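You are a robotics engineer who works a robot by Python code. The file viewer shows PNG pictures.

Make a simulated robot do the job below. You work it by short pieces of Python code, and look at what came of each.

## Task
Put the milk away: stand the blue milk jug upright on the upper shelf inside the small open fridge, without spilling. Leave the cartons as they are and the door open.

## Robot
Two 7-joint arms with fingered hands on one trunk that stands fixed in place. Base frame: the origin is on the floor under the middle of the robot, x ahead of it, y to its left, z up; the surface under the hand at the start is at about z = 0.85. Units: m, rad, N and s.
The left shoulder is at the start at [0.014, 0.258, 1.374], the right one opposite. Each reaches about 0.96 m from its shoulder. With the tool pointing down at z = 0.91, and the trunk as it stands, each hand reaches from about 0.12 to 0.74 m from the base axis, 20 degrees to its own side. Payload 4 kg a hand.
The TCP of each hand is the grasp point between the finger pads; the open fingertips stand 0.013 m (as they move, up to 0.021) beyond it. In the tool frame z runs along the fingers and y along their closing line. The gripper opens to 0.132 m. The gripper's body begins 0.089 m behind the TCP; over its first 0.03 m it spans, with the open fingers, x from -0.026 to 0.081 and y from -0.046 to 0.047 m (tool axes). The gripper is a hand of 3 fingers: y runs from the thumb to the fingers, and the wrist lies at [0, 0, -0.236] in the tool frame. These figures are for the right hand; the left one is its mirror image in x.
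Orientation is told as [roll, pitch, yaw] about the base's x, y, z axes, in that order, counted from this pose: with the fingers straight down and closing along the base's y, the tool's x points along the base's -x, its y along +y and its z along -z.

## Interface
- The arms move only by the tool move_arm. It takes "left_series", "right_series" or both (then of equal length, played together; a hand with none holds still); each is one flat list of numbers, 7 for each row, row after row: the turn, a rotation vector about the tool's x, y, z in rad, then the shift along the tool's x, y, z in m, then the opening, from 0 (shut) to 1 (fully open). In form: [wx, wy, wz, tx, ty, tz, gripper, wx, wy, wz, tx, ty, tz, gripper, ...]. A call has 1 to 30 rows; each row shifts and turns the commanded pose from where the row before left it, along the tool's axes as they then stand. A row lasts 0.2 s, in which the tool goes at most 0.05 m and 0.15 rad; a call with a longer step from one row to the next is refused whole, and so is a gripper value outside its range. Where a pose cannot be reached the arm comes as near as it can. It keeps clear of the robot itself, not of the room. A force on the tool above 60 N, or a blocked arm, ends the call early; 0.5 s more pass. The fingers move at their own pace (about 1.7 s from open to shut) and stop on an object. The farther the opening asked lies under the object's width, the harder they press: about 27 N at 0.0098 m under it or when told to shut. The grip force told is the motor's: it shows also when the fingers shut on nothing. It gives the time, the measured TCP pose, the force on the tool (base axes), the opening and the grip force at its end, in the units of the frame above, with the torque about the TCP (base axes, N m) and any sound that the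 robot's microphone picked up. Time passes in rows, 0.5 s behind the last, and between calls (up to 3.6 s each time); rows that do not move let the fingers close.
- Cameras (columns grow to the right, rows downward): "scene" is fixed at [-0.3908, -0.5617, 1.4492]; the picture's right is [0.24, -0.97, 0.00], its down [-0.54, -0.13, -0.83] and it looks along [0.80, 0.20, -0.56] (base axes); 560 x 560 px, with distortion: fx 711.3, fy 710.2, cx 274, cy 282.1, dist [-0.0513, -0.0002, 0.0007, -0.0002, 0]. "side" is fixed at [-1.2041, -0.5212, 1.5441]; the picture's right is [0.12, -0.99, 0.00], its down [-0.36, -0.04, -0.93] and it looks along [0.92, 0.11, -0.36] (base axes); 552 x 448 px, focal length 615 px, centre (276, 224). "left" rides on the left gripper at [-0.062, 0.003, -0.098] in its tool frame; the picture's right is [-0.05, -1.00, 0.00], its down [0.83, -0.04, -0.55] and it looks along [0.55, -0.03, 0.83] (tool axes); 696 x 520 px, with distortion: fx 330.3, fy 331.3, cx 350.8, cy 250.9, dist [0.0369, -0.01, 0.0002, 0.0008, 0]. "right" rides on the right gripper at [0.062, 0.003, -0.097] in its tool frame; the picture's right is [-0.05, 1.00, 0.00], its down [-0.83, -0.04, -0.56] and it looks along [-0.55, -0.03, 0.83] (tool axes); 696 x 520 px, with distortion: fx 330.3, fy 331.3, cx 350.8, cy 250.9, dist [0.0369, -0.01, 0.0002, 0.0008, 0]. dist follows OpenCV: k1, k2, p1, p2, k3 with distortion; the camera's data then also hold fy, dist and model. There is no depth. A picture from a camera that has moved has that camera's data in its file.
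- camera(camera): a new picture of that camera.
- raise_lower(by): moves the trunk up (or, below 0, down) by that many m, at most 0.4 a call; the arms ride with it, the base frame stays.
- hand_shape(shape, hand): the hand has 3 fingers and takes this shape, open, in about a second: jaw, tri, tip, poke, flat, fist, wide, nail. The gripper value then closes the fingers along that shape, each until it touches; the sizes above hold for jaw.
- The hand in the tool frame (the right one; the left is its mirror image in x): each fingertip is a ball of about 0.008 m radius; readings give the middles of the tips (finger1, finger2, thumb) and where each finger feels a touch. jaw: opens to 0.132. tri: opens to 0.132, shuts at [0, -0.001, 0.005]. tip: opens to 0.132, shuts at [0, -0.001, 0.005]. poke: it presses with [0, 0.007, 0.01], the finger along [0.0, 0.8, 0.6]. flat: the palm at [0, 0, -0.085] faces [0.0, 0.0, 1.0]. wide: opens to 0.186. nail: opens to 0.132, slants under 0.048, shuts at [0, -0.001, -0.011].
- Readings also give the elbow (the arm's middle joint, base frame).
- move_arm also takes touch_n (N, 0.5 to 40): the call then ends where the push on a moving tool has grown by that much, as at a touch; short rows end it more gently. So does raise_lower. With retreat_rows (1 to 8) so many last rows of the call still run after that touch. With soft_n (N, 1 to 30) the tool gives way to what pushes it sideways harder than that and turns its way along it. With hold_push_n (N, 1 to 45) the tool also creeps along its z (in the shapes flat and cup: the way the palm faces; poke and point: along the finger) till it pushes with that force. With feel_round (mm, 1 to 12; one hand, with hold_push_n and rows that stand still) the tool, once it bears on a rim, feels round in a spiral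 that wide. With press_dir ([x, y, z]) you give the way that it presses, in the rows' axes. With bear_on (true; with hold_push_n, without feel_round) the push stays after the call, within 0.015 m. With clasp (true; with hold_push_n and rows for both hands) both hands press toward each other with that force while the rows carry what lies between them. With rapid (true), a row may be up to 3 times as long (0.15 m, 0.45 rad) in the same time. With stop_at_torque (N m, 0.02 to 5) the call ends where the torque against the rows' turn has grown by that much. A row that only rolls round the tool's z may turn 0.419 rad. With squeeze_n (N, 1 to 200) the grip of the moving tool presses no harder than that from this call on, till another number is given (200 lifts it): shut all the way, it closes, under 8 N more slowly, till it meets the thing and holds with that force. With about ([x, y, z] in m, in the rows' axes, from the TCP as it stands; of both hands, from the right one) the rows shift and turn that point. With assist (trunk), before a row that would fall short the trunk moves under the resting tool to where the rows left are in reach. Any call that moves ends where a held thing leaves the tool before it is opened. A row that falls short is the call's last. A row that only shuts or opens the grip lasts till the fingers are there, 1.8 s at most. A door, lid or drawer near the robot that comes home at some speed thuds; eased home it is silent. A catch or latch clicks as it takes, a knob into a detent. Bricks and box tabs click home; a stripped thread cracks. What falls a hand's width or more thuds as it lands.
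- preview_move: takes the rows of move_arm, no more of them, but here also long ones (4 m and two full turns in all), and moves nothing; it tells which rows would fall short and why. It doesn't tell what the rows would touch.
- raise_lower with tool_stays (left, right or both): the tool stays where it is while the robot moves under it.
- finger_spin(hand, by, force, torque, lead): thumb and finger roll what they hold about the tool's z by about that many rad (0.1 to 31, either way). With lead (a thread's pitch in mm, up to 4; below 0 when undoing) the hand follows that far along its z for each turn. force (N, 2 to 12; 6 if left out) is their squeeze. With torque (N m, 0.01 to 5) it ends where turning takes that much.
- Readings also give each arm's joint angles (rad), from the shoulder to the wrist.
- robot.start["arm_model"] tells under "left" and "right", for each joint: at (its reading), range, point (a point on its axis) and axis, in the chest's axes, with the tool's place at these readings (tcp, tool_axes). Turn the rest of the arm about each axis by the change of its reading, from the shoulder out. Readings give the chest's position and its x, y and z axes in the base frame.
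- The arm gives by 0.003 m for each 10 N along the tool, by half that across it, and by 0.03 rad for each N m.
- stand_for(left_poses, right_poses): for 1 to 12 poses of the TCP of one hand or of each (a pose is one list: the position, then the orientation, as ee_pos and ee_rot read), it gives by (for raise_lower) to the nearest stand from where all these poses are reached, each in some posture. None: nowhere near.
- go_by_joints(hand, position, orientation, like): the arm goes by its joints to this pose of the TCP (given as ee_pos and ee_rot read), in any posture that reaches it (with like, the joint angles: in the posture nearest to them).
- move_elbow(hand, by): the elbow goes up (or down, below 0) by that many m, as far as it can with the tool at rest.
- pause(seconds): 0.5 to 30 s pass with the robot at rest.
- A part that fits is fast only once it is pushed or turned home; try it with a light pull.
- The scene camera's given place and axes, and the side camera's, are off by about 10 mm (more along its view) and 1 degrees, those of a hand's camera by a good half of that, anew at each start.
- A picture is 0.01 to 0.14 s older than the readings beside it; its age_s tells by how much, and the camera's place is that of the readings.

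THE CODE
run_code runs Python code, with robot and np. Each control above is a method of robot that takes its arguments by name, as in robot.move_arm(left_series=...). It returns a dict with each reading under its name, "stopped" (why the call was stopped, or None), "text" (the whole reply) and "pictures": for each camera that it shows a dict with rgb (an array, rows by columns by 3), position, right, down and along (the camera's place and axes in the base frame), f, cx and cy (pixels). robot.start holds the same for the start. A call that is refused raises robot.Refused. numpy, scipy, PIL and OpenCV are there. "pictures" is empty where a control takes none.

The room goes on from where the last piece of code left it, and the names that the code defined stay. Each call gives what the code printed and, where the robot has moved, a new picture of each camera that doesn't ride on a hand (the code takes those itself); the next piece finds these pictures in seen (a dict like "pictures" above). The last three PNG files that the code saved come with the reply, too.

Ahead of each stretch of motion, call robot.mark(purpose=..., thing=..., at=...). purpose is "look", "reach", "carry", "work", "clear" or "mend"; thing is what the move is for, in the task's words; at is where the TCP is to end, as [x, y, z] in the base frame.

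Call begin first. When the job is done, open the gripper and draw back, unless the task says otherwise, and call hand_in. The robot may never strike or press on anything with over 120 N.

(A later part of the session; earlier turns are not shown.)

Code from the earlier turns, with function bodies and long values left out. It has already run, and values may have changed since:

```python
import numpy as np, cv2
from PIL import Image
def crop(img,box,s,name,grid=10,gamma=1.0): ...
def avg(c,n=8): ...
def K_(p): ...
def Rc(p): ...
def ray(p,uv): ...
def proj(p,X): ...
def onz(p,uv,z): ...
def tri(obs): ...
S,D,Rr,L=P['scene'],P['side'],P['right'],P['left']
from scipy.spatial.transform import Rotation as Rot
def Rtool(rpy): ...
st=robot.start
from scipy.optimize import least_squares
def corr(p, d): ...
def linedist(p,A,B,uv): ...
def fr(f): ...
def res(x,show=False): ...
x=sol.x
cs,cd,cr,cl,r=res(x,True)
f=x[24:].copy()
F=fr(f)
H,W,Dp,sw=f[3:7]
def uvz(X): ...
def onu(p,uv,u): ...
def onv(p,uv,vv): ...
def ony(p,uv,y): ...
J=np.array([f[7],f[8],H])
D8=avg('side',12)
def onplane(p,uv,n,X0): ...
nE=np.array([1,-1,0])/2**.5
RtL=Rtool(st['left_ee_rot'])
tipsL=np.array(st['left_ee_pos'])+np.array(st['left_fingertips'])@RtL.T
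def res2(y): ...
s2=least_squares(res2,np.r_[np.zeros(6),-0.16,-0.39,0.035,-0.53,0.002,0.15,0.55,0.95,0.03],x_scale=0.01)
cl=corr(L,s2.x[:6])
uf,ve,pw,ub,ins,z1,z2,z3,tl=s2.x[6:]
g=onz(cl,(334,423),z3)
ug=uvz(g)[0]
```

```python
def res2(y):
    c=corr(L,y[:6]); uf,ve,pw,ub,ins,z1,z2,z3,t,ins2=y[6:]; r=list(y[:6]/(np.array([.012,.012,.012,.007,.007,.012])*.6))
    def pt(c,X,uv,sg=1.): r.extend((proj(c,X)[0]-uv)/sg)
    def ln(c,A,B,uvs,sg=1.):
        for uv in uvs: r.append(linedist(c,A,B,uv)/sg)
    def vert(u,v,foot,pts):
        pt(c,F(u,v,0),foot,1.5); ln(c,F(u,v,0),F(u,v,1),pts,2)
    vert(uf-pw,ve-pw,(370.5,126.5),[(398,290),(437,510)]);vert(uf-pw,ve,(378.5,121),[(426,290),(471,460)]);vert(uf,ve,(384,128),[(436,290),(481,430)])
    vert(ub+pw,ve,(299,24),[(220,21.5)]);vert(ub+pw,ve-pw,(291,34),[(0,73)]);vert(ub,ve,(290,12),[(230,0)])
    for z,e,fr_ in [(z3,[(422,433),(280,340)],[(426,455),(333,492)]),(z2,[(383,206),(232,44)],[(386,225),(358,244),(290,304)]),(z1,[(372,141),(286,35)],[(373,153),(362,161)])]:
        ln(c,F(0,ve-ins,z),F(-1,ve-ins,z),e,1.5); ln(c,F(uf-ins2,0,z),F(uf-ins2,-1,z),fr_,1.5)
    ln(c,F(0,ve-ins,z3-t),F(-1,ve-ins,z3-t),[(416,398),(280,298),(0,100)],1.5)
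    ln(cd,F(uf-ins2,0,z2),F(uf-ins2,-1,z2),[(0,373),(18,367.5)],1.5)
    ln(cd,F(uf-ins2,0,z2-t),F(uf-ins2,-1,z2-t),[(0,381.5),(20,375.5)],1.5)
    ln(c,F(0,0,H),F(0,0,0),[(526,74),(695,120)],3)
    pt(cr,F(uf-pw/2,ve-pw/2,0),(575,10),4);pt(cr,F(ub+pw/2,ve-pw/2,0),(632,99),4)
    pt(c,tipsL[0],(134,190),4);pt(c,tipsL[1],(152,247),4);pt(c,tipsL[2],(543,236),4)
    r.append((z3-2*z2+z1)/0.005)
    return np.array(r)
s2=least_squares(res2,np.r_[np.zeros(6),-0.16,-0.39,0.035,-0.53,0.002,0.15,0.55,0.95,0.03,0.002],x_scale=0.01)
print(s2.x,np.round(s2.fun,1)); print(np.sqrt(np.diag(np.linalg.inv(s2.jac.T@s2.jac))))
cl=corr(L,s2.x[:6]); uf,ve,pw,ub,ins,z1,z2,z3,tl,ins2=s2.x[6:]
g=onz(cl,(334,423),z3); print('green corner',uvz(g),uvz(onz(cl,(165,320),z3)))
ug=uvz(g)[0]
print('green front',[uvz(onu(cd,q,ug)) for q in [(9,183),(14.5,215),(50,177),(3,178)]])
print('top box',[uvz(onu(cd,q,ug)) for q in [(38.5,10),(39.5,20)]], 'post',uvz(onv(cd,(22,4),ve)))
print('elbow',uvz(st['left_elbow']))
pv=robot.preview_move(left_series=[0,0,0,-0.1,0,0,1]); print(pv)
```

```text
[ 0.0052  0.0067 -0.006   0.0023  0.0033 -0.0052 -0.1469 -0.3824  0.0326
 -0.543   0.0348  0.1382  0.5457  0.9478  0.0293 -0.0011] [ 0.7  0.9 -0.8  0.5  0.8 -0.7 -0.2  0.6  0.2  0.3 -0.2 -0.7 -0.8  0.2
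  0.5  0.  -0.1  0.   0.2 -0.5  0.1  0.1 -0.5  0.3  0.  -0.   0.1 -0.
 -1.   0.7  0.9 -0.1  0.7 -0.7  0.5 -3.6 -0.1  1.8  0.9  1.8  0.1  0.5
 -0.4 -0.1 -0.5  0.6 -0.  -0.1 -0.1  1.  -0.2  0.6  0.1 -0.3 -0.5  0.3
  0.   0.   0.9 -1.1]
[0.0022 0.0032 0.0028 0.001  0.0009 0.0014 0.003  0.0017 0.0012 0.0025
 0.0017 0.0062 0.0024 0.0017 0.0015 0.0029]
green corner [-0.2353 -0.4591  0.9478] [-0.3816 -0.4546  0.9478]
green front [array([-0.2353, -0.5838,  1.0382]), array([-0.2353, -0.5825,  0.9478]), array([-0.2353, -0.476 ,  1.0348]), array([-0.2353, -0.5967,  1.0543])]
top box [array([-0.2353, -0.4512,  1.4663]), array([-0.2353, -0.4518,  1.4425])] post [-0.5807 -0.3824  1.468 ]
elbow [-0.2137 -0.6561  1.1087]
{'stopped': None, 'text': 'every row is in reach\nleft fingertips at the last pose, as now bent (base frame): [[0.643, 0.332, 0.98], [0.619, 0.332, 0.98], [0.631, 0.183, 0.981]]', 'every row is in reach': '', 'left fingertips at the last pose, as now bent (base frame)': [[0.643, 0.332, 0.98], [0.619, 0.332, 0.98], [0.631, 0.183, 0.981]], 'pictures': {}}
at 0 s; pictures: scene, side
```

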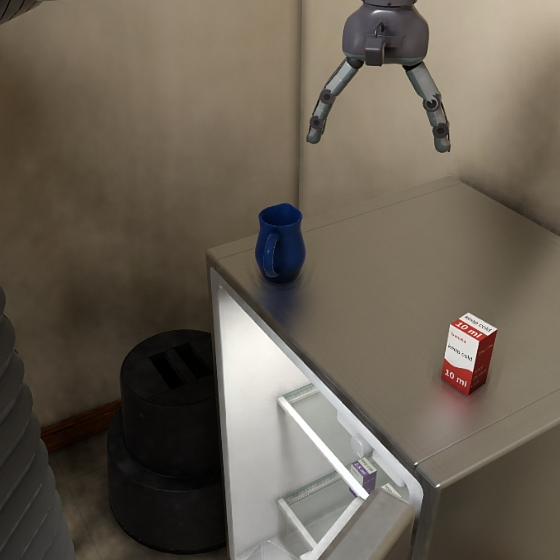

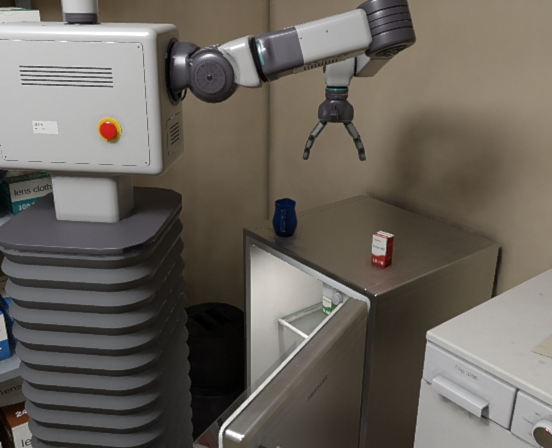

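```python
AM=robot.start['arm_model']
def fk(side,q,cp,ca):
    m=AM[side]; R=np.eye(3); t=np.zeros(3); pts=[];axs=[]
    for i in range(7):
        p=R@np.array(m['point'][i])+t; a=R@np.array(m['axis'][i]); a/=np.linalg.norm(a); pts.append(p);axs.append(a)
        Ri=Rot.from_rotvec(a*(q[i]-m['at'][i])).as_matrix(); R=Ri@R; t=Ri@(t-p)+p
    C=np.array(ca).T
    T=R@np.array(m['tcp'])+t; RT=R@np.array(m['tool_axes']).T
    return np.array(pts)@C.T+cp,np.array(axs)@C.T,C@T+cp,C@RT
cp0=np.array(st['chest position']); ca0=np.array(st['chest axes'])
for s_ in ('left','right'):
    pts,axs,T,RT=fk(s_,st[s_+'_joint angles'],cp0,ca0); print(pts,T,RT)
def Rg(tilt,yaw): return Rtool([0,-np.radians(90-tilt),np.radians(yaw)])
print(Rg(30,0))
for tilt in (30,38):
  for yaw in (-10,-25,-45):
    out=[]
    for (u,v,z) in [(0.25,0.19,0.545),(0.25,0.17,0.55),(0.28,0.17,0.56),(0.25,0.05,0.57),(0.22,-0.06,0.6)]:
        out.append(robot.stand_for(right_poses=[list(F(u,v,z))+[0,-np.radians(90-tilt),np.radians(yaw)]])['by'])
    print(tilt,yaw,out)
print('wall',uvz(onz(cs,(45,452),0)),uvz(onz(cs,(108,428),0)))
```

```text
[[0.013  0.1855 1.374 ]
 [0.013  0.259  1.374 ]
 [0.0566 0.3012 1.2922]
 [0.1856 0.3853 1.1084]
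 [0.2962 0.3349 1.1287]
 [0.5286 0.2599 1.2222]
 [0.5286 0.2599 1.1672]] [0.5289 0.26   0.9859] [[-1.     -0.0017  0.0009]
 [-0.0016  1.      0.0001]
 [-0.0009  0.0001 -1.    ]]
[[ 0.013  -0.1838  1.3741]
 [ 0.0131 -0.2573  1.3741]
 [ 0.0127 -0.3546  1.4044]
 [ 0.0422 -0.5843  1.467 ]
 [ 0.1609 -0.5958  1.4354]
 [ 0.3866 -0.4926  1.3531]
 [ 0.3866 -0.4926  1.2981]] [ 0.3869 -0.4927  1.1168] [[-1.      0.0007  0.0013]
 [ 0.0008  1.     -0.0007]
 [-0.0013 -0.0007 -1.    ]]
[[-0.5    0.     0.866]
 [ 0.     1.     0.   ]
 [-0.866  0.    -0.5  ]]
30 -10 [-0.3, -0.2, -0.2, -0.2, -0.1]
30 -25 [-0.2, -0.2, -0.2, -0.2, -0.1]
30 -45 [-0.2, -0.2, -0.2, -0.2, -0.3]
38 -10 [-0.2, -0.2, -0.2, -0.2, -0.1]
38 -25 [-0.2, -0.2, -0.2, -0.1, -0.1]
38 -45 [-0.2, -0.2, -0.2, -0.2, -0.1]
wall [-0.5459 -0.2589  0.    ] [-0.5425 -0.0829  0.    ]
at 0 s; pictures: scene, side
```

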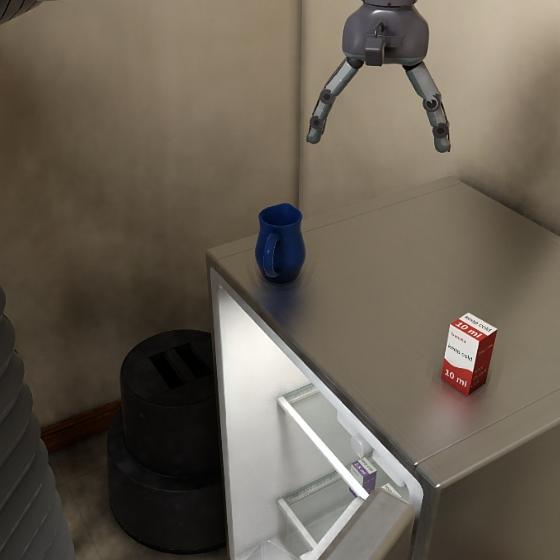

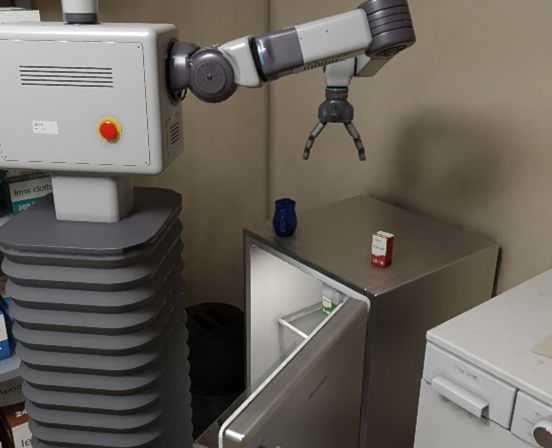

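```python
for c,q in [(cs,(4,305)),(cs,(30,400)),(cs,(72,545)),(cd,(182,203)),(cd,(187,330)),(cd,(192,400)),(cd,(1,265)),(cd,(24,402)),(cl,(519,290)),(cl,(480,225)),(cl,(375,310))]:
    o,v=ray(c,q); n=np.array([-v[1],v[0]]);n/=np.linalg.norm(n); t=-(o[:2]@v[:2])/(v[:2]@v[:2]); print(q,'normal',n,'support',round(o[:2]@n,3),'z',round(o[2]+t*v[2],2))
def ik(side,q0,T,RT,cp,ca,elb=None,we=0.0,iters=40):
    lo,hi=np.array(AM[side]['range']).T; q=np.array(q0,float)
    for it in range(iters):
        pts,axs,t,R=fk(side,q,cp,ca)
        e=np.r_[T-t,Rot.from_matrix(RT@R.T).as_rotvec()*0.3]
        Jm=np.vstack([np.cross(axs,t-pts).T,axs.T*0.3])
        Jp=Jm.T@np.linalg.inv(Jm@Jm.T+1e-5*np.eye(6)); dq=Jp@e
        if elb is not None:
            Je=np.cross(axs,pts[3]-pts).T; Je[:,3:]=0; N=np.eye(7)-np.linalg.pinv(Jm)@Jm
            A=Je@N; dq+=N@(A.T@np.linalg.solve(A@A.T+1e-3*np.eye(3),elb-pts[3]))*0.5
        m=np.abs(dq).max(); dq*=min(1,0.2/m) if m>0 else 1
        q=np.clip(q+dq,lo,hi)
        if np.linalg.norm(e)<1e-4 and m<1e-3: break
    return q,np.linalg.norm(e)
def interp(A,B,dl=0.03,da=0.1):
    (p0,Ra),(p1,Rb)=A,B; rv=Rot.from_matrix(Ra.T@Rb).as_rotvec()
    n=max(1,int(np.ceil(max(np.linalg.norm(p1-p0)/dl,np.linalg.norm(rv)/da))))
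    return [(p0+(p1-p0)*k/n,Ra@Rot.from_rotvec(rv*k/n).as_matrix()) for k in range(1,n+1)]
def simpath(side,q,way,ds):
    cur=way[0]
    for w,d0,d1 in zip(way[1:],ds[:-1],ds[1:]):
        seg=interp(cur,w)
        for k,(p,R) in enumerate(seg):
            cp=cp0-[0,0,d0+(d1-d0)*(k+1)/len(seg)]
            q,e=ik(side,q,p,R,cp,ca0)
        pts=fk(side,q,cp,ca0)[0]; cur=w
        print('tcp',uvz(w[0]).round(3),'q',q.round(2),'e%.3f'%e,'elb',pts[3].round(2),uvz(pts[3]).round(2),'wr',pts[5].round(2),uvz(pts[5]).round(2))
    return q
G=J+[0,0,0.043]
way=[(np.array(st['right_ee_pos']),Rtool([0,0,0])),(G-0.11*Rg(30,0)[:,2],Rg(30,0)),(G,Rg(30,0)),(G+[0,0,0.03],Rg(30,0)),(F(0.2,-0.07,0.92),Rg(30,-10)),(F(0.2,-0.07,0.92),Rg(30,-10)),(F(0.2,-0.06,0.66),Rg(30,-10)),(F(0.23,0.05,0.58),Rg(30,-20)),(F(0.25,0.19,0.545),Rg(30,-30))]
q=simpath('right',st['right_joint angles'],way,[0,0,0,0,0,0.16,0.16,0.16,0.16])
```

```text
(4, 305) normal [-0.638   0.7701] support -0.187 z 1.0
(30, 400) normal [-0.6382  0.7699] support -0.186 z 0.86
(72, 545) normal [-0.6368  0.7711] support -0.188 z 0.58
(182, 203) normal [-0.2688  0.9632] support -0.18 z 1.08
(187, 330) normal [-0.2707  0.9627] support -0.177 z 0.76
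(192, 400) normal [-0.2677  0.9635] support -0.181 z 0.55
(1, 265) normal [-0.5393  0.8421] support 0.209 z 0.98
(24, 402) normal [-0.5396  0.8419] support 0.209 z 0.64
(519, 290) normal [ 0.6401 -0.7683] support 0.183 z 0.51
(480, 225) normal [ 0.6471 -0.7624] support 0.189 z 0.22
(375, 310) normal [ 0.1414 -0.99  ] support -0.171 z 0.44
tcp [ 0.189 -0.004  0.946] q [ 2.2   2.57 -2.57  2.29 -2.86  0.36  1.97] e0.141 elb [-0.2  -0.46  1.19] [ 0.65 -0.33  1.19] wr [ 0.17 -0.42  1.11] [ 0.37 -0.1   1.11]
tcp [0.122 0.064 0.891] q [ 2.5   2.57 -2.57  2.08 -2.84  0.41  1.84] e0.273 elb [-0.13 -0.46  1.14] [ 0.61 -0.29  1.14] wr [ 0.24 -0.47  1.12] [ 0.35 -0.01  1.12]
tcp [0.122 0.064 0.921] q [ 2.5   2.57 -2.57  2.12 -2.8   0.46  1.82] e0.242 elb [-0.13 -0.46  1.14] [ 0.61 -0.29  1.14] wr [ 0.25 -0.46  1.13] [ 0.34 -0.02  1.13]
tcp [ 0.2  -0.07  0.92] q [ 2.21  2.57 -2.57  2.48 -2.86  0.42  1.84] e0.240 elb [-0.19 -0.46  1.19] [ 0.65 -0.33  1.19] wr [ 0.17 -0.37  1.17] [ 0.33 -0.14  1.17]
tcp [ 0.2  -0.07  0.92] q [ 1.97  2.57 -2.57  2.51 -2.86  0.73  2.26] e0.153 elb [-0.23 -0.46  1.09] [ 0.68 -0.36  1.09] wr [ 0.12 -0.36  0.98] [ 0.36 -0.18  0.98]
tcp [ 0.2  -0.06  0.66] q [ 2.34  2.57 -2.57  2.31 -2.86  0.26  1.5 ] e0.399 elb [-0.17 -0.46  1.01] [ 0.63 -0.31  1.01] wr [ 0.21 -0.41  0.98] [ 0.34 -0.08  0.98]
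tcp [0.23 0.05 0.58] q [ 2.58  2.57 -2.57  2.02 -2.86  0.23  1.48] e0.455 elb [-0.11 -0.46  0.97] [ 0.59 -0.27  0.97] wr [ 0.26 -0.49  0.96] [0.35 0.01 0.96]
tcp [0.25  0.19  0.545] q [ 2.89  2.57 -2.57  1.61 -2.86  0.24  1.53] e0.430 elb [-0.03 -0.46  0.94] [ 0.54 -0.22  0.94] wr [ 0.32 -0.58  0.93] [0.37 0.12 0.93]
at 0 s; pictures: none, as the robot has not moved
```

```python
def axis_h(c,uvl,uvr):
    o,v=ray(c,((uvl[0]+uvr[0])/2,(uvl[1]+uvr[1])/2)); t=((J[:2]-o[:2])@v[:2])/(v[:2]@v[:2]); X=o+t*v
    a=np.arccos(ray(c,uvl)[1]@ray(c,uvr)[1]); return (X-J).round(4),round(t*np.sin(a/2),4)
for c,l,r_ in [(cs,(254.5,252),(305,252)),(cs,(259.5,229),(300,229)),(cs,(260,268),(300,268)),(cd,(272.2,222),(296.7,222)),(cd,(275,208),(294,208)),(cd,(275,232),(293.5,232))]: print(axis_h(c,l,r_))
for z in (1.3,1.15,1.0,0.8):
    print(z,[(x_,robot.stand_for(right_poses=[[x_,-0.258,z,0,-np.pi/2+0.01,0]])['by']) for x_ in (0.9,0.94,0.97,1.0,1.05,1.1)])
rng=np.random.default_rng(0)
lo,hi=np.array(AM['right']['range']).T
for name,T,R,d,elb in [('pre',G-0.14*Rg(30,0)[:,2],Rg(30,0),0,np.array([-0.15,-0.42,1.15])),('place',F(0.25,0.19,0.545),Rg(30,-30),0.16,np.array([0.0,-0.33,0.85]))]:
    sols=[]
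    for i in range(40):
        q,e=ik('right',rng.uniform(lo,hi)*0.7,T,R,cp0-[0,0,d],ca0,elb,iters=150)
        if e<1e-3 and not any(np.abs(q-s).max()<0.2 for s in sols): sols.append(q)
    for q in sols: print(name,q.round(2),fk('right',q,cp0-[0,0,d],ca0)[0][3].round(3))
```

```text
(array([-0.    ,  0.0002,  0.0403]), np.float64(0.0368))
(array([-0.0001,  0.0003,  0.0793]), np.float64(0.0289))
(array([ 0.0001, -0.0002,  0.0121]), np.float64(0.0296))
(array([-0.0001,  0.0005,  0.0394]), np.float64(0.0357))
(array([-0.0001,  0.0011,  0.0828]), np.float64(0.0274))
(array([-0.0001,  0.0006,  0.0079]), np.float64(0.0271))
1.3 [(0.9, -0.3), (0.94, -0.3), (0.97, -0.3), (1.0, None), (1.05, None), (1.1, None)]
1.15 [(0.9, -0.3), (0.94, -0.3), (0.97, -0.3), (1.0, -0.3), (1.05, None), (1.1, None)]
1.0 [(0.9, -0.3), (0.94, -0.3), (0.97, -0.3), (1.0, -0.3), (1.05, None), (1.1, None)]
0.8 [(0.9, -0.3), (0.94, -0.3), (0.97, -0.3), (1.0, -0.3), (1.05, None), (1.1, None)]
pre [-0.99  0.47  0.39  2.28 -2.64  0.31  1.67] [-0.222 -0.421  1.189]
pre [-1.    0.51  0.04  2.25 -0.67 -0.32 -0.44] [-0.22  -0.426  1.191]
place [ 0.03 -0.12  0.59  1.09 -0.17  0.   -1.53] [ 0.045 -0.233  0.875]
at 0 s; pictures: scene, side
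```

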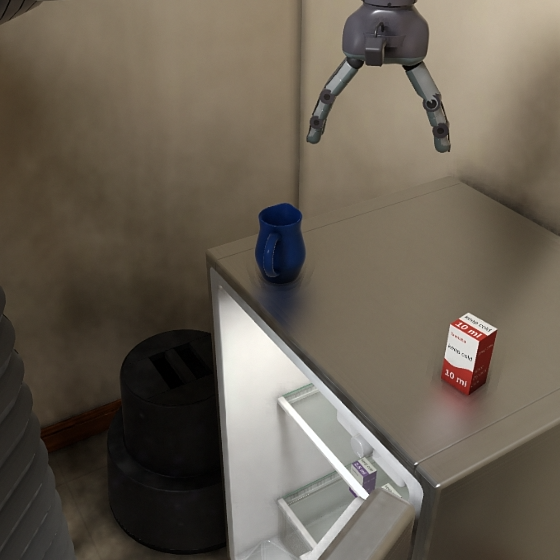

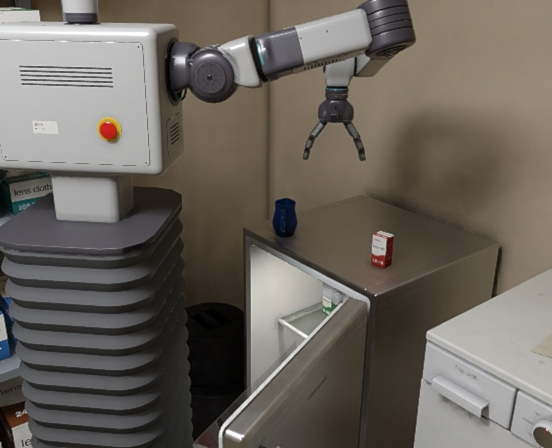

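```python
def boxd(X,lo_,hi_):
    U=uvz(np.atleast_2d(X)); return np.linalg.norm(np.maximum(np.maximum(np.array(lo_)-U,U-np.array(hi_)),0),axis=1).min()
def seg(a,b,n=15): return a+np.linspace(0,1,n)[:,None]*(b-a)
OB_L={'board4':([-0.543,-1.5,1.323],[-0.147,-0.415,1.353]),'green':([-0.45,-0.585,0.94],[-0.235,-0.455,1.038]),'post':([-0.18,-0.415,0],[-0.147,-0.382,2]),'post2':([-0.543,-0.415,0],[-0.51,-0.382,2]),'unk':([-0.543,-1.5,0.94],[-0.235,-0.61,1.12]),'wall':([-1,-2,0],[-0.555,2,2])}
def armpts(side,q,cp,ca):
    pts,axs,T,R=fk(side,q,cp,ca)
    a=axs[2]; sh=pts[1]; dirn=-a if (pts[3]-sh)@a<0 else a
    up_end=sh+dirn*((pts[3]-sh)@dirn)
    return np.vstack([seg(sh,up_end),seg(sh,pts[3]),seg(pts[3],pts[4]),seg(pts[4],pts[5]),seg(pts[5],T-0.12*R[:,2])]),pts,T,R
def clear(side,q,cp,ca,OB):
    X,pts,T,R=armpts(side,q,cp,ca); return {k:round(float(boxd(X,*b)),3) for k,b in OB.items()}
qL=np.array(st['left_joint angles']); TL=fk('left',qL,cp0,ca0)[2]; RL=fk('left',qL,cp0,ca0)[3]
print(clear('left',qL,cp0,ca0,OB_L))
q=qL; cur=(TL,RL); dprev=0
for off,d in [((0.07,-0.015,0),0),((0.07,-0.015,0),0.05),((0.155,-0.035,0.02),0.05),((0.155,-0.035,0.02),0.14)]:
    for k in range(1,11):
        p=cur[0]+(TL+off-cur[0])*k/10; cp=cp0-[0,0,dprev+(d-dprev)*k/10]
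        q,e=ik('left',q,p,RL,cp,ca0)
    cur=(TL+off,RL); dprev=d
    print(off,d,q.round(2),round(e,4),uvz(fk('left',q,cp,ca0)[0][3]).round(3),clear('left',q,cp,ca0,OB_L))
# right arm: joint-space path to the pre-grasp
G=J+[0,0,0.043]
PRE=G-0.13*Rg(30,0)[:,2]
qpre,e=ik('right',[-1,0.5,0.04,2.25,-0.67,-0.32,-0.44],PRE,Rg(30,0),cp0,ca0,np.array([-0.2,-0.45,1.2]),iters=200); print(qpre,e)
q0=np.array(st['right_joint angles'])
for s_ in np.linspace(0,1,11):
    pts,axs,T,R=fk('right',q0+(qpre-q0)*s_,cp0,ca0); tp=T+np.array(st['right_fingertips'])@R.T
    print(round(s_,1),T.round(3),R[:,2].round(2),R[:,0].round(2),'tip-jug',np.linalg.norm(tp[:,:2]-J[:2],axis=1).min().round(3),tp[:,2].min().round(3),pts[3].round(2))
way=[(PRE,Rg(30,0)),(G,Rg(30,0)),(G+[0,0,0.03],Rg(30,0)),(F(0.15,-0.068,0.92),Rg(30,0)),(F(0.15,-0.068,0.87),Rg(30,0)),(F(0.16,-0.068,0.76),Rg(30,-5)),(F(0.16,-0.068,0.67),Rg(30,-5)),(F(0.19,0.05,0.58),Rg(30,-15)),(F(0.22,0.19,0.545),Rg(30,-25))]
q=simpath('right',qpre,way,[0,0,0,0,0.05,0.05,0.14,0.14,0.14])
```

```text
{'board4': 0.082, 'green': 0.082, 'post': 0.127, 'post2': 0.153, 'unk': 0.003, 'wall': 0.188}
(0.07, -0.015, 0) 0 [ 0.7   0.33 -0.59  1.44  0.63 -1.86  2.09] 0.0 [-0.23  -0.595  1.139] {'board4': 0.068, 'green': 0.097, 'post': 0.121, 'post2': 0.148, 'unk': 0.012, 'wall': 0.149}
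(0.07, -0.015, 0) 0.05 [ 0.75  0.33 -0.56  1.49  0.65 -1.97  2.11] 0.0 [-0.239 -0.588  1.1  ] {'board4': 0.099, 'green': 0.057, 'post': 0.123, 'post2': 0.148, 'unk': 0.002, 'wall': 0.149}
(0.155, -0.035, 0.02) 0.05 [ 1.04  0.18 -0.66  1.    0.67 -1.82  2.01] 0.0 [-0.247 -0.507  1.172] {'board4': 0.075, 'green': 0.115, 'post': 0.103, 'post2': 0.157, 'unk': 0.081, 'wall': 0.103}
(0.155, -0.035, 0.02) 0.14 [ 1.15  0.18 -0.62  1.04  0.69 -1.98  2.03] 0.0001 [-0.257 -0.497  1.117] {'board4': 0.141, 'green': 0.057, 'post': 0.107, 'post2': 0.156, 'unk': 0.062, 'wall': 0.103}
[-0.9787  0.612   0.0226  2.2082 -0.784  -0.3442 -0.248 ] 9.500147360562546e-08
0.0 [ 0.387 -0.493  1.117] [ 0. -0. -1.] [-1.  0. -0.] tip-jug 0.083 1.111 [ 0.04 -0.58  1.47]
0.1 [ 0.396 -0.422  1.07 ] [ 0.07  0.21 -0.97] [-0.98 -0.19 -0.11] tip-jug 0.069 1.051 [ 0.05 -0.59  1.42]
0.2 [ 0.4   -0.355  1.04 ] [ 0.14  0.41 -0.9 ] [-0.92 -0.29 -0.27] tip-jug 0.065 1.011 [ 0.05 -0.6   1.38]
0.3 [ 0.402 -0.299  1.025] [ 0.23  0.57 -0.79] [-0.84 -0.29 -0.45] tip-jug 0.022 0.991 [ 0.03 -0.6   1.33]
0.4 [ 0.405 -0.259  1.02 ] [ 0.34  0.67 -0.66] [-0.76 -0.23 -0.61] tip-jug 0.055 0.985 [ 0.01 -0.59  1.29]
0.5 [ 0.409 -0.236  1.02 ] [ 0.47  0.7  -0.54] [-0.66 -0.13 -0.74] tip-jug 0.077 0.988 [-0.01 -0.58  1.26]
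0.6 [ 0.413 -0.232  1.02 ] [ 0.61  0.66 -0.44] [-0.56 -0.04 -0.83] tip-jug 0.077 0.991 [-0.05 -0.56  1.23]
0.7 [ 0.413 -0.246  1.014] [ 0.74  0.56 -0.39] [-0.48  0.03 -0.88] tip-jug 0.057 0.991 [-0.08 -0.54  1.21]
0.8 [ 0.405 -0.276  1.002] [ 0.83  0.4  -0.38] [-0.43  0.05 -0.9 ] tip-jug 0.032 0.984 [-0.12 -0.51  1.2 ]
0.9 [ 0.384 -0.316  0.982] [ 0.88  0.21 -0.42] [-0.44  0.03 -0.9 ] tip-jug 0.064 0.97 [-0.16 -0.49  1.19]
1.0 [ 0.347 -0.362  0.956] [ 0.87 -0.   -0.5 ] [-0.5   0.   -0.87] tip-jug 0.126 0.943 [-0.2  -0.45  1.2 ]
tcp [0.122 0.064 0.891] q [-0.49  0.67 -0.25  1.86 -0.66 -0.39 -0.27] e0.000 elb [-0.09 -0.46  1.12] [ 0.58 -0.25  1.12] wr [ 0.25 -0.36  1.01] [ 0.27 -0.08  1.01]
tcp [0.122 0.064 0.921] q [-0.51  0.76 -0.25  1.96 -0.59 -0.46 -0.27] e0.000 elb [-0.09 -0.48  1.14] [ 0.59 -0.24  1.14] wr [ 0.25 -0.36  1.04] [ 0.27 -0.08  1.04]
tcp [ 0.15  -0.068  0.92 ] q [-0.84  0.5  -0.2   2.12 -0.98 -0.43 -0.22] e0.000 elb [-0.19 -0.41  1.15] [ 0.62 -0.36  1.15] wr [ 0.14 -0.29  1.04] [ 0.29 -0.21  1.04]
tcp [ 0.15  -0.068  0.87 ] q [-0.84  0.5  -0.2   2.12 -0.98 -0.43 -0.22] e0.000 elb [-0.19 -0.41  1.1 ] [ 0.62 -0.36  1.1 ] wr [ 0.14 -0.29  0.99] [ 0.29 -0.21  0.99]
tcp [ 0.16  -0.068  0.76 ] q [-0.73  0.22 -0.06  1.74 -1.72 -0.18  0.4 ] e0.000 elb [-0.19 -0.33  1.06] [ 0.56 -0.42  1.06] wr [ 0.14 -0.28  0.88] [ 0.29 -0.22  0.88]
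tcp [ 0.16  -0.068  0.67 ] q [-0.73  0.22 -0.06  1.74 -1.72 -0.18  0.4 ] e0.000 elb [-0.19 -0.33  0.97] [ 0.56 -0.42  0.97] wr [ 0.14 -0.28  0.79] [ 0.29 -0.22  0.79]
tcp [0.19 0.05 0.58] q [-0.4   0.39 -0.15  1.28 -1.83 -0.32  0.83] e0.000 elb [-0.09 -0.38  0.93] [ 0.52 -0.31  0.93] wr [ 0.2  -0.35  0.7 ] [ 0.29 -0.13  0.7 ]
tcp [0.22  0.19  0.545] q [-0.03  0.48 -0.24  0.8  -1.91 -0.33  1.14] e0.000 elb [ 0.03 -0.41  0.93] [ 0.46 -0.21  0.93] wr [ 0.29 -0.43  0.66] [ 0.29 -0.    0.66]
at 0 s; pictures: none, as the robot has not moved
```

```python
def marg(side,q,cp,ca,OB):
    X,pts,T,R=armpts(side,q,cp,ca); axs=fk(side,q,cp,ca)[1]
    th=np.linspace(0,2*np.pi,24); a=axs[3]; b=np.cross(a,[0,0,1.]); b/=np.linalg.norm(b); c_=np.cross(a,b)
    ring=0.044*(np.cos(th)[:,None]*b+np.sin(th)[:,None]*c_)
    E=np.vstack([pts[3]+ring+a*s for s in (-0.045,0,0.045)])
    return {k:round(float(min(boxd(X,*bb)-0.046,boxd(E,*bb))),3) for k,bb in OB.items()}
print('now',marg('left',qL,cp0,ca0,OB_L))
for plan in [[((0.09,-0.015,0),0),((0.09,-0.015,0),0.04),((0.16,-0.03,0.01),0.04),((0.16,-0.03,0.01),0.13)],
             [((0.08,-0.015,0),0),((0.08,-0.015,0),0.045),((0.165,-0.03,0.015),0.045),((0.165,-0.03,0.015),0.13)]]:
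    q=qL; cur=TL; dprev=0
    for off,d in plan:
        for k in range(1,11):
            p=cur+(TL+off-cur)*k/10; cp=cp0-[0,0,dprev+(d-dprev)*k/10]
            q,e=ik('left',q,p,RL,cp,ca0)
        cur=TL+off; dprev=d
        print(off,d,q.round(2),round(e,4),uvz(fk('left',q,cp,ca0)[0][3]).round(3),marg('left',q,cp,ca0,OB_L))
A0=np.array([0.33,-0.37,1.04])
for elb in ([-0.22,-0.44,1.25],[-0.18,-0.52,1.28],[-0.1,-0.58,1.3]):
    qa,e=ik('right',qpre,A0,Rg(30,0),cp0,ca0,np.array(elb),iters=200); print(qa.round(2),e)
    Ts=[]
    for s_ in np.linspace(0,1,11):
        pts,axs,T,R=fk('right',q0+(qa-q0)*s_,cp0,ca0); Ts.append(T)
    Ts=np.array(Ts); print(Ts[::2].round(2).tolist(),np.linalg.norm(np.diff(Ts,axis=0),axis=1).sum().round(3),pts[3].round(2))
```

```text
now {'board4': 0.036, 'green': 0.036, 'post': 0.081, 'post2': 0.107, 'unk': -0.043, 'wall': 0.142}
(0.09, -0.015, 0) 0 [ 0.76  0.31 -0.61  1.33  0.63 -1.83  2.06] 0.0 [-0.235 -0.579  1.151] {'board4': 0.017, 'green': 0.052, 'post': 0.074, 'post2': 0.099, 'unk': -0.028, 'wall': 0.089}
(0.09, -0.015, 0) 0.04 [ 0.8   0.31 -0.58  1.38  0.65 -1.91  2.08] 0.0 [-0.241 -0.574  1.12 ] {'board4': 0.042, 'green': 0.02, 'post': 0.077, 'post2': 0.098, 'unk': -0.038, 'wall': 0.089}
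(0.16, -0.03, 0.01) 0.04 [ 1.04  0.18 -0.67  0.94  0.66 -1.77  1.98] 0.0 [-0.245 -0.505  1.182] {'board4': 0.022, 'green': 0.078, 'post': 0.048, 'post2': 0.108, 'unk': 0.042, 'wall': 0.05}
(0.16, -0.03, 0.01) 0.13 [ 1.14  0.18 -0.63  1.01  0.69 -1.93  2.  ] 0.0001 [-0.256 -0.497  1.123] {'board4': 0.088, 'green': 0.017, 'post': 0.05, 'post2': 0.106, 'unk': 0.017, 'wall': 0.05}
(0.08, -0.015, 0) 0 [ 0.73  0.32 -0.6   1.39  0.63 -1.85  2.08] 0.0 [-0.232 -0.587  1.144] {'board4': 0.02, 'green': 0.046, 'post': 0.074, 'post2': 0.1, 'unk': -0.033, 'wall': 0.096}
(0.08, -0.015, 0) 0.045 [ 0.77  0.32 -0.57  1.44  0.65 -1.94  2.1 ] 0.0 [-0.24  -0.581  1.11 ] {'board4': 0.048, 'green': 0.011, 'post': 0.077, 'post2': 0.1, 'unk': -0.045, 'wall': 0.096}
(0.165, -0.03, 0.015) 0.045 [ 1.07  0.17 -0.67  0.91  0.67 -1.77  1.97] 0.0 [-0.246 -0.499  1.186] {'board4': 0.023, 'green': 0.082, 'post': 0.044, 'post2': 0.108, 'unk': 0.048, 'wall': 0.046}
(0.165, -0.03, 0.015) 0.13 [ 1.17  0.17 -0.63  0.97  0.69 -1.92  1.99] 0.0001 [-0.256 -0.493  1.131] {'board4': 0.085, 'green': 0.025, 'post': 0.046, 'post2': 0.107, 'unk': 0.021, 'wall': 0.046}
[-1.15  0.6   0.19  2.49 -0.48 -0.42 -0.53] 0.012761943542894992
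[[0.39, -0.49, 1.12], [0.39, -0.32, 1.05], [0.39, -0.21, 1.07], [0.4, -0.2, 1.1], [0.4, -0.27, 1.09], [0.34, -0.37, 1.05]] 0.538 [-0.23 -0.45  1.24]
[-1.15  0.82  0.33  2.46 -0.82 -0.45  0.02] 0.11900648631446682
[[0.39, -0.49, 1.12], [0.4, -0.34, 1.06], [0.4, -0.24, 1.06], [0.42, -0.21, 1.1], [0.42, -0.26, 1.12], [0.39, -0.37, 1.12]] 0.493 [-0.18 -0.51  1.26]
[-1.15  0.8   0.56  2.51 -1.14 -0.42  0.42] 0.274630908618065
[[0.39, -0.49, 1.12], [0.41, -0.34, 1.07], [0.42, -0.24, 1.09], [0.43, -0.22, 1.14], [0.43, -0.27, 1.2], [0.4, -0.38, 1.25]] 0.536 [-0.18 -0.51  1.26]
at 0 s; pictures: none, as the robot has not moved
```

```python
A0=np.array([0.38,-0.365,1.02])
qa,e=ik('right',qpre,A0,Rg(30,0),cp0,ca0,np.array([-0.17,-0.47,1.22]),iters=200); print(qa.round(2),e)
zs=[]
for s_ in np.linspace(0,1,21):
    pts,axs,T,R=fk('right',q0+(qa-q0)*s_,cp0,ca0); tp=T+np.vstack([st['right_fingertips'],[0.081,0,-0.09]])@R.T; zs.append(tp[:,2].min())
print(min(zs),pts[3])
assert e<1e-3 and min(zs)>0.985 and qa[0]>-1.1
def show(r):
    global last; last=r
    print('stopped',r['stopped'],'t',r['t'])
    for k in ['right_ee_pos','right_ee_rot','right_contact_force','right_wrist_torque','right_opening','right_finger_force','right_fingertips','right_joint angles','right_elbow','left_ee_pos','left_contact_force','left_joint angles','left_elbow','chest position']:
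        if k in r: print(' ',k,r[k])
    cp=np.array(r['chest position']);ca=np.array(r['chest axes'])
    print('  chest x',ca[0],' R uvz',uvz(r['right_ee_pos']),'R elb',uvz(r['right_elbow']),'L elb',uvz(r['left_elbow']))
    print('  L marg',marg('left',r['left_joint angles'],cp,ca,OB_L))
    extra=[l for l in r['text'].split('\n') if not l.startswith(('left_','right_','t:','chest','trunk'))]
    if extra: print('  ',extra)
robot.mark(purpose='reach',thing='blue milk jug',at=list(G))
r=robot.go_by_joints(hand='right',position=A0.tolist(),orientation=[0,-np.radians(60),0],like=qa.tolist())
show(r)
R1=avg('right',3); Image.fromarray(R1['rgb']).save('r.png')
```

```text
[-0.95  0.73  0.07  2.38 -0.45 -0.52 -0.47] 1.8471109850385374e-07
0.9948518990994027 [-0.1758 -0.4853  1.2045]
stopped None t 3.8
  right_ee_pos [0.3802, -0.3645, 1.0199]
  right_ee_rot [-0.002, -1.047, 0.006]
  right_contact_force [-1.1, 0.1, 0.0]
  right_wrist_torque [-0.02, -0.01, 0.04]
  right_opening 0.132
  right_finger_force 0.0
  right_fingertips [[0.0123, 0.074, 0.0055], [-0.0114, 0.074, 0.0053], [0.0005, -0.0745, 0.004]]
  right_joint angles [-0.958, 0.726, 0.073, 2.384, -0.457, -0.52, -0.471]
  right_elbow [-0.1774, -0.4856, 1.2065]
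  left_ee_pos [0.5315, 0.2576, 0.983]
  left_contact_force [1.0, 0.2, 0.2]
  left_joint angles [0.504, 0.424, -0.515, 1.74, 0.63, -1.946, 2.154]
  left_elbow [0.1863, 0.3831, 1.1104]
  chest position [-0.0239, -0.0013, 1.3736]
  chest x [ 0.9999  0.     -0.0126]  R uvz [0.1796 0.0096 1.0199] R elb [ 0.6591 -0.2997  1.2065] L elb [-0.2128 -0.6556  1.1104]
  L marg {'board4': 0.036, 'green': 0.036, 'post': 0.08, 'post2': 0.108, 'unk': -0.042, 'wall': 0.142}
at 4 s; pictures: scene, side, r.png
```

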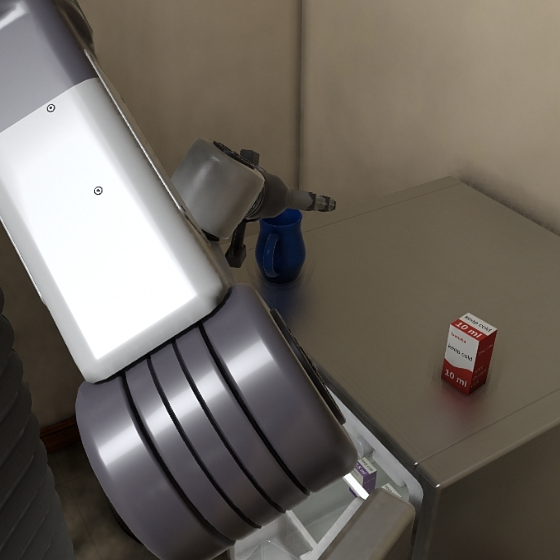

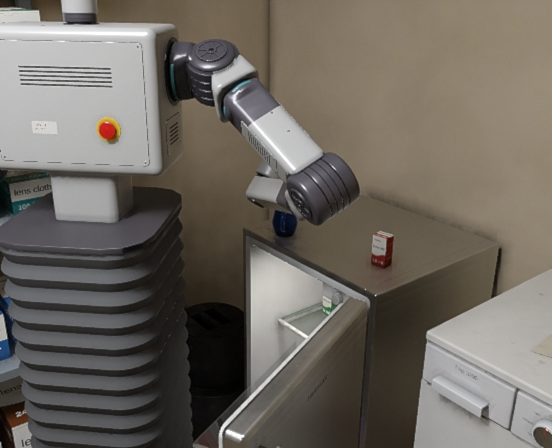

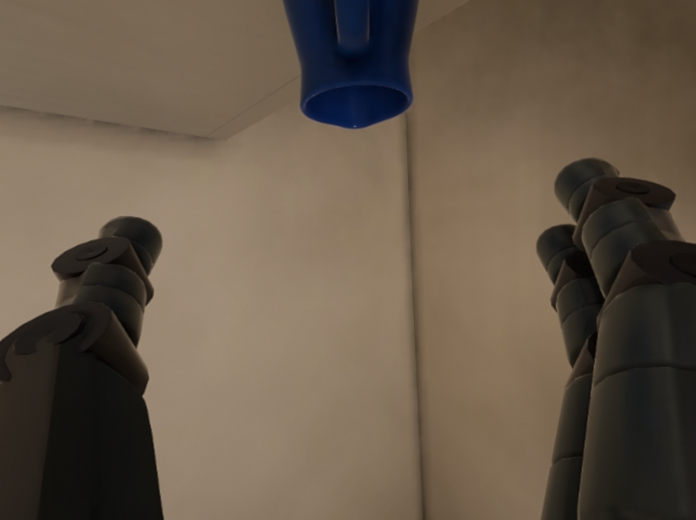

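```python
dR=x[12:18].copy()
c1=corr(R1,dR)
th=np.linspace(0,2*np.pi,60)
def circ(c,r_): return c+r_*np.c_[np.cos(th),np.sin(th),0*th]
def draw(img,c,X,col=(255,255,0),s=1,o=(0,0)):
    for q in proj(c,X): cv2.circle(img,(int((q[0]-o[0]+.5)*s),int((q[1]-o[1]+.5)*s)),1,col,-1)
im=crop(R1['rgb'],(260,0,450,150),6,'a.png',gamma=0.6)
draw(im,c1,circ(f[7:10],f[10]),s=6,o=(260,0)); draw(im,c1,circ(J+[0,0,0.04],0.0365),s=6,o=(260,0)); draw(im,c1,[f[11:14]],(255,0,0),s=6,o=(260,0))
draw(im,c1,J+np.array([[-0.056,0,0.09],[-0.067,0,0.083],[-0.073,0,0.065],[-0.04,0,0.092]]),(0,255,0),s=6,o=(260,0))
Image.fromarray(im).save('a.png')
sd=seen['side']; im=crop(sd['rgb'],(160,20,380,250),5,'b.png',gamma=0.8)
pts,axs,T,R=fk('right',last['right_joint angles'],np.array(last['chest position']),np.array(last['chest axes']))
a=axs[3]; b=np.cross(a,[0,0,1.]); b/=np.linalg.norm(b); c_=np.cross(a,b); ring=0.044*(np.cos(th)[:,None]*b+np.sin(th)[:,None]*c_)
for s_ in (-0.045,0.045): draw(im,cd,pts[3]+ring+a*s_,s=5,o=(160,20))
draw(im,cd,armpts('right',last['right_joint angles'],np.array(last['chest position']),np.array(last['chest axes']))[0],(255,0,0),s=5,o=(160,20))
Image.fromarray(im).save('b.png')
```

```text
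at 4 s; pictures: a.png, b.png
```

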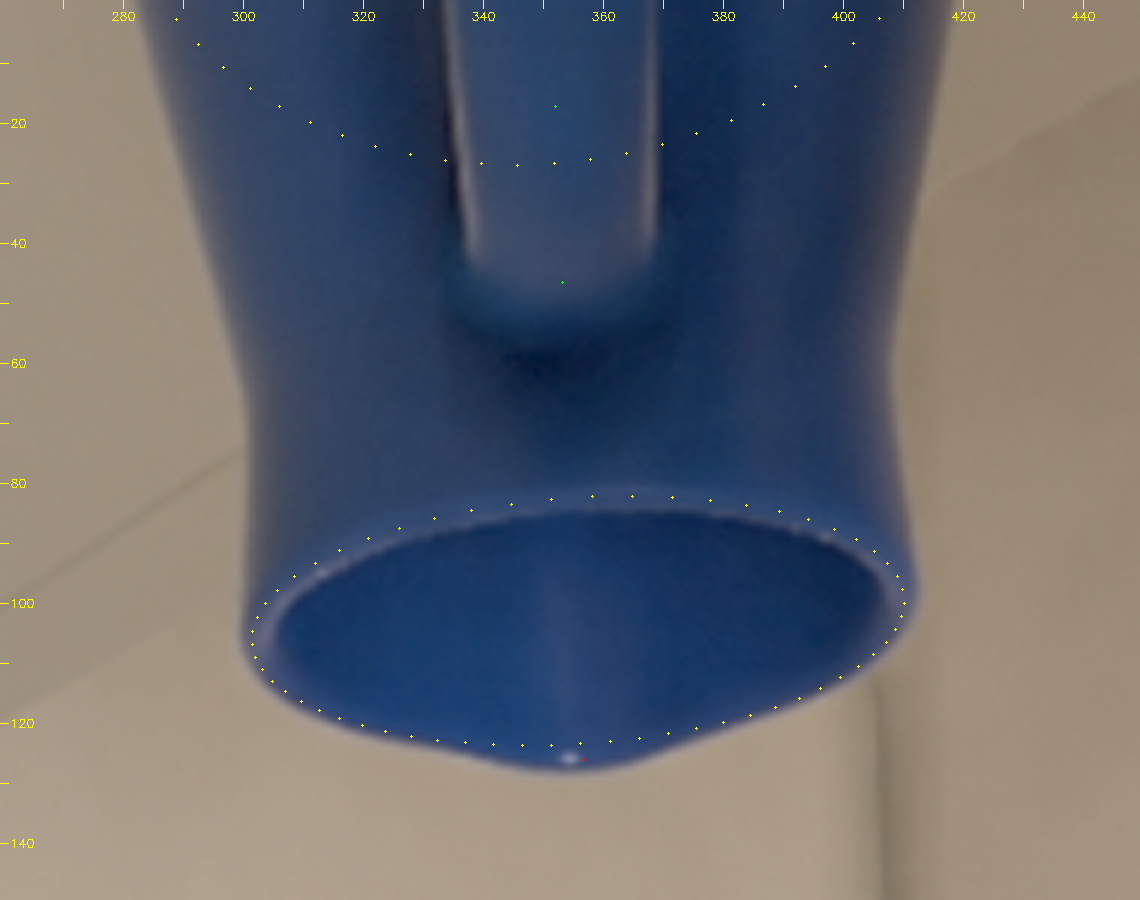

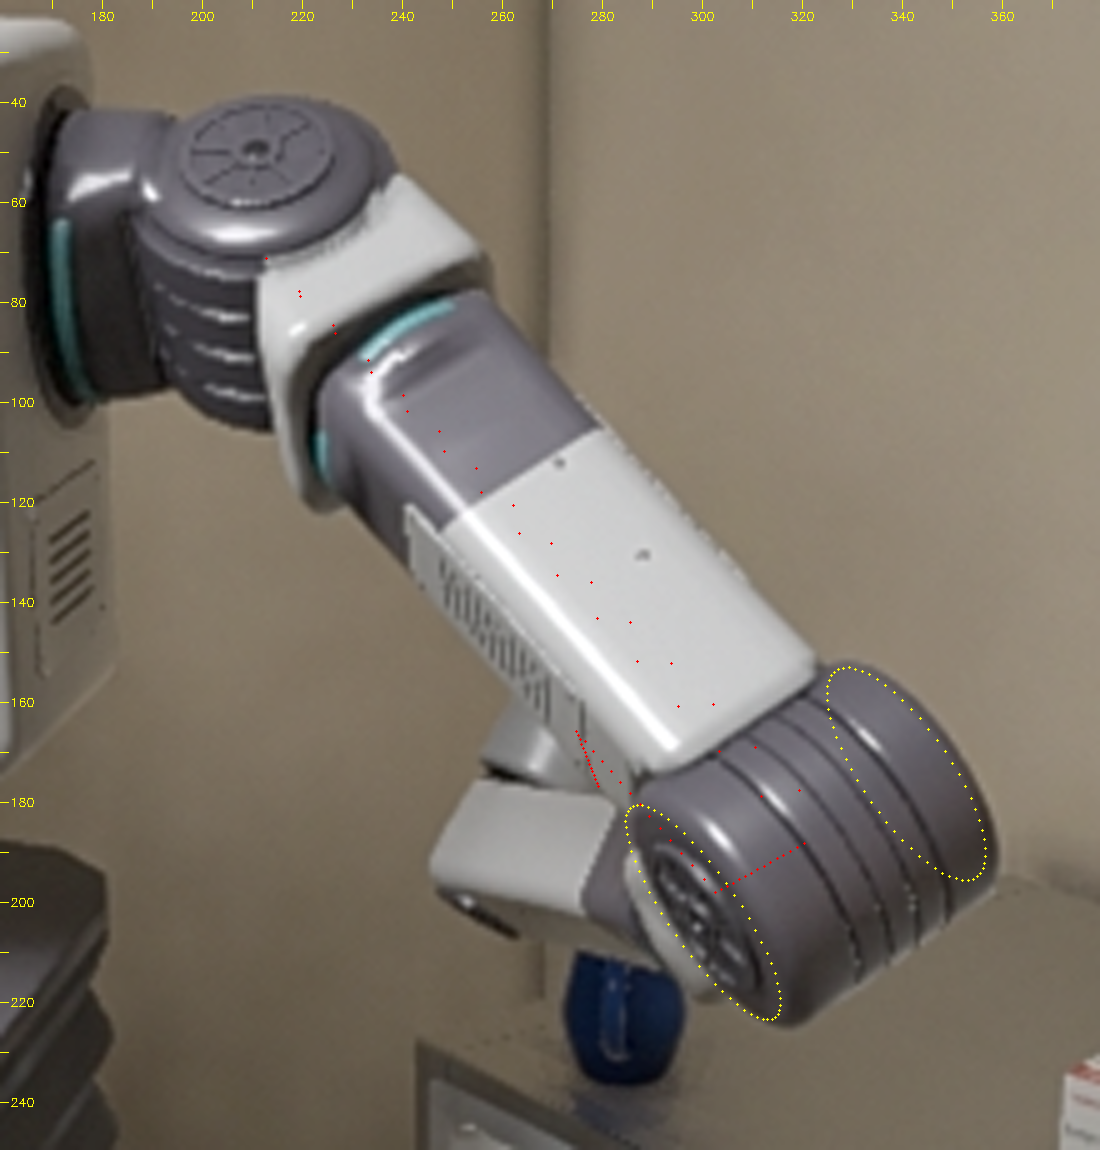

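```python
def pose(r,side): return np.array(r[side+'_ee_pos'],float),Rtool(r[side+'_ee_rot'])
def mkrows(start,poses,grips):
    rows=[];p,R=start
    for (p2,R2),g in zip(poses,grips):
        rows+=list(Rot.from_matrix(R.T@R2).as_rotvec())+list(R.T@(p2-p))+[float(g)]; p,R=p2,R2
    return [float(v) for v in rows]
def ease(n):
    t=np.arange(1,n+1)/n; return 0.5-0.5*np.cos(np.pi*t)
def line(A,B,n):
    rv=Rot.from_matrix(A[1].T@B[1]).as_rotvec()
    return [(A[0]+(B[0]-A[0])*s,A[1]@Rot.from_rotvec(rv*s).as_matrix()) for s in ease(n)]
L0=pose(last,'left'); Rn=pose(last,'right')
L1=(L0[0]+[0.085,-0.015,0],L0[1]); R1p=(G-0.105*Rg(30,0)[:,2]+[0,0,0.04],Rg(30,0))
n=7
ls=mkrows(L0,line(L0,L1,n),[1]*n); rs=mkrows(Rn,line(Rn,R1p,n),np.linspace(1,0.82,n+1)[1:])
print(R1p[0],robot.preview_move(left_series=ls,right_series=rs)['text'])
robot.mark(purpose='reach',thing='blue milk jug',at=list(G))
r=robot.move_arm(left_series=ls,right_series=rs); show(r)
```

```text
[ 0.3683 -0.3621  0.984 ] every row is in reach
left fingertips at the last pose, as now bent (base frame): [[0.628, 0.317, 0.98], [0.604, 0.317, 0.98], [0.616, 0.168, 0.981]]
right fingertips at the last pose, as now bent (base frame): [[0.367, -0.289, 0.971], [0.379, -0.289, 0.992], [0.371, -0.438, 0.982]]
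stopped None t 6.4
  right_ee_pos [0.368, -0.363, 0.9845]
  right_ee_rot [-0.002, -1.047, -0.004]
  right_contact_force [0.6, 0.1, 0.5]
  right_wrist_torque [-0.01, -0.01, -0.02]
  right_opening 0.1073
  right_finger_force 0.1
  right_fingertips [[0.0121, 0.0623, 0.0053], [-0.0125, 0.0626, 0.0046], [0.0001, -0.0625, 0.0037]]
  right_joint angles [-0.939, 0.618, 0.023, 2.3, -0.555, -0.438, -0.473]
  right_elbow [-0.1946, -0.4566, 1.1884]
  left_ee_pos [0.615, 0.2425, 0.9848]
  left_contact_force [-0.2, -0.4, 0.0]
  left_joint angles [0.749, 0.321, -0.611, 1.367, 0.641, -1.841, 2.079]
  left_elbow [0.2533, 0.3496, 1.1491]
  chest position [-0.0235, -0.0013, 1.3738]
  chest x [ 0.9999  0.     -0.0128]  R uvz [ 0.1871 -0.0001  0.9845] R elb [ 0.6507 -0.3324  1.1884] L elb [-0.2364 -0.5846  1.1491]
  L marg {'board4': 0.018, 'green': 0.05, 'post': 0.075, 'post2': 0.1, 'unk': -0.03, 'wall': 0.093}
   ["left joints allow a turn about the tool's z of: [5.236, -1.396]", "right joints allow a turn about the tool's z of: [2.443, -3.491]"]
at 6 s; pictures: scene, side
```

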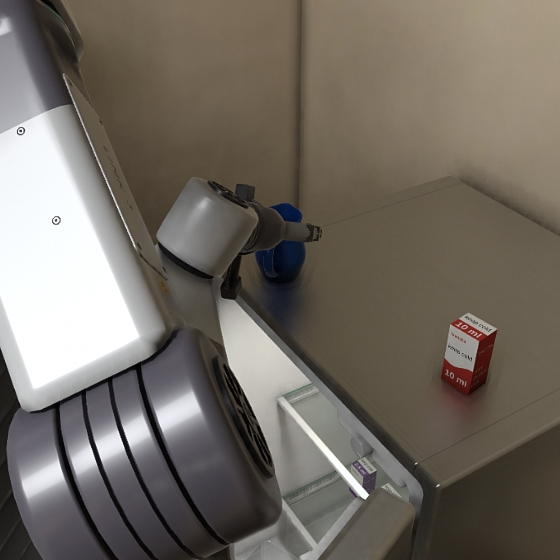

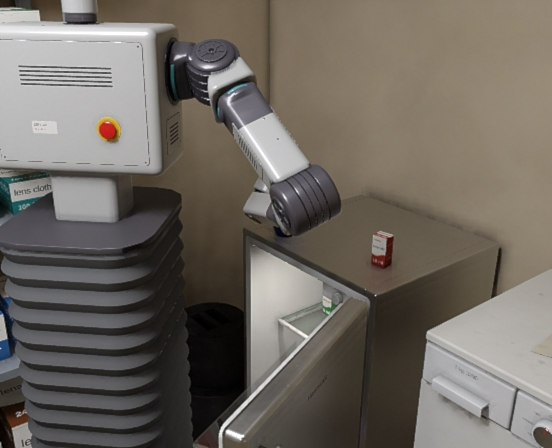

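```python
r=robot.raise_lower(by=-0.04,tool_stays='left'); show(r); print(r['trunk travel left (down, up)'])
R2=avg('right',3); c2=corr(R2,dR)
im=crop(R2['rgb'],(0,0,696,520),2,'a.png',gamma=0.6,grid=20)
draw(im,c2,circ(f[7:10],f[10]),s=2); draw(im,c2,circ(J+[0,0,0.04],0.0365),s=2); draw(im,c2,circ(J,0.025),s=2)
draw(im,c2,J+np.array([[-0.056,0,0.09],[-0.067,0,0.083],[-0.073,0,0.065],[-0.04,0,0.092]]),(0,255,0),s=2)
Image.fromarray(im).save('a.png')
L2=avg('left',2); crop(L2['rgb'],(0,0,696,520),1.5,'b.png',gamma=0.6,grid=20)
```

```text
stopped None t 7.7
  right_ee_pos [0.3687, -0.3615, 0.9448]
  right_ee_rot [-0.002, -1.047, -0.004]
  right_contact_force [0.3, -0.2, 0.5]
  right_wrist_torque [0.02, -0.01, 0.0]
  right_opening 0.1074
  right_finger_force 0.0
  right_fingertips [[0.0121, 0.0623, 0.0053], [-0.0125, 0.0626, 0.0046], [0.0001, -0.0625, 0.0037]]
  right_joint angles [-0.939, 0.59, 0.031, 2.309, -0.55, -0.424, -0.504]
  right_elbow [-0.1956, -0.4477, 1.1501]
  left_ee_pos [0.6147, 0.2424, 0.9856]
  left_contact_force [0.6, 0.4, -0.4]
  left_joint angles [0.791, 0.337, -0.592, 1.445, 0.672, -1.93, 2.11]
  left_elbow [0.2637, 0.356, 1.1168]
  chest position [-0.0191, 0.0003, 1.3342]
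  chest x [ 0.9996  0.     -0.0292]  R uvz [ 0.1856 -0.0007  0.9448] R elb [ 0.6451 -0.3394  1.1501] L elb [-0.2483 -0.5817  1.1168]
  L marg {'board4': 0.04, 'green': 0.016, 'post': 0.082, 'post2': 0.098, 'unk': -0.046, 'wall': 0.093}
[-0.358, 0.103]
at 8 s; pictures: scene, side, a.png, b.png
```

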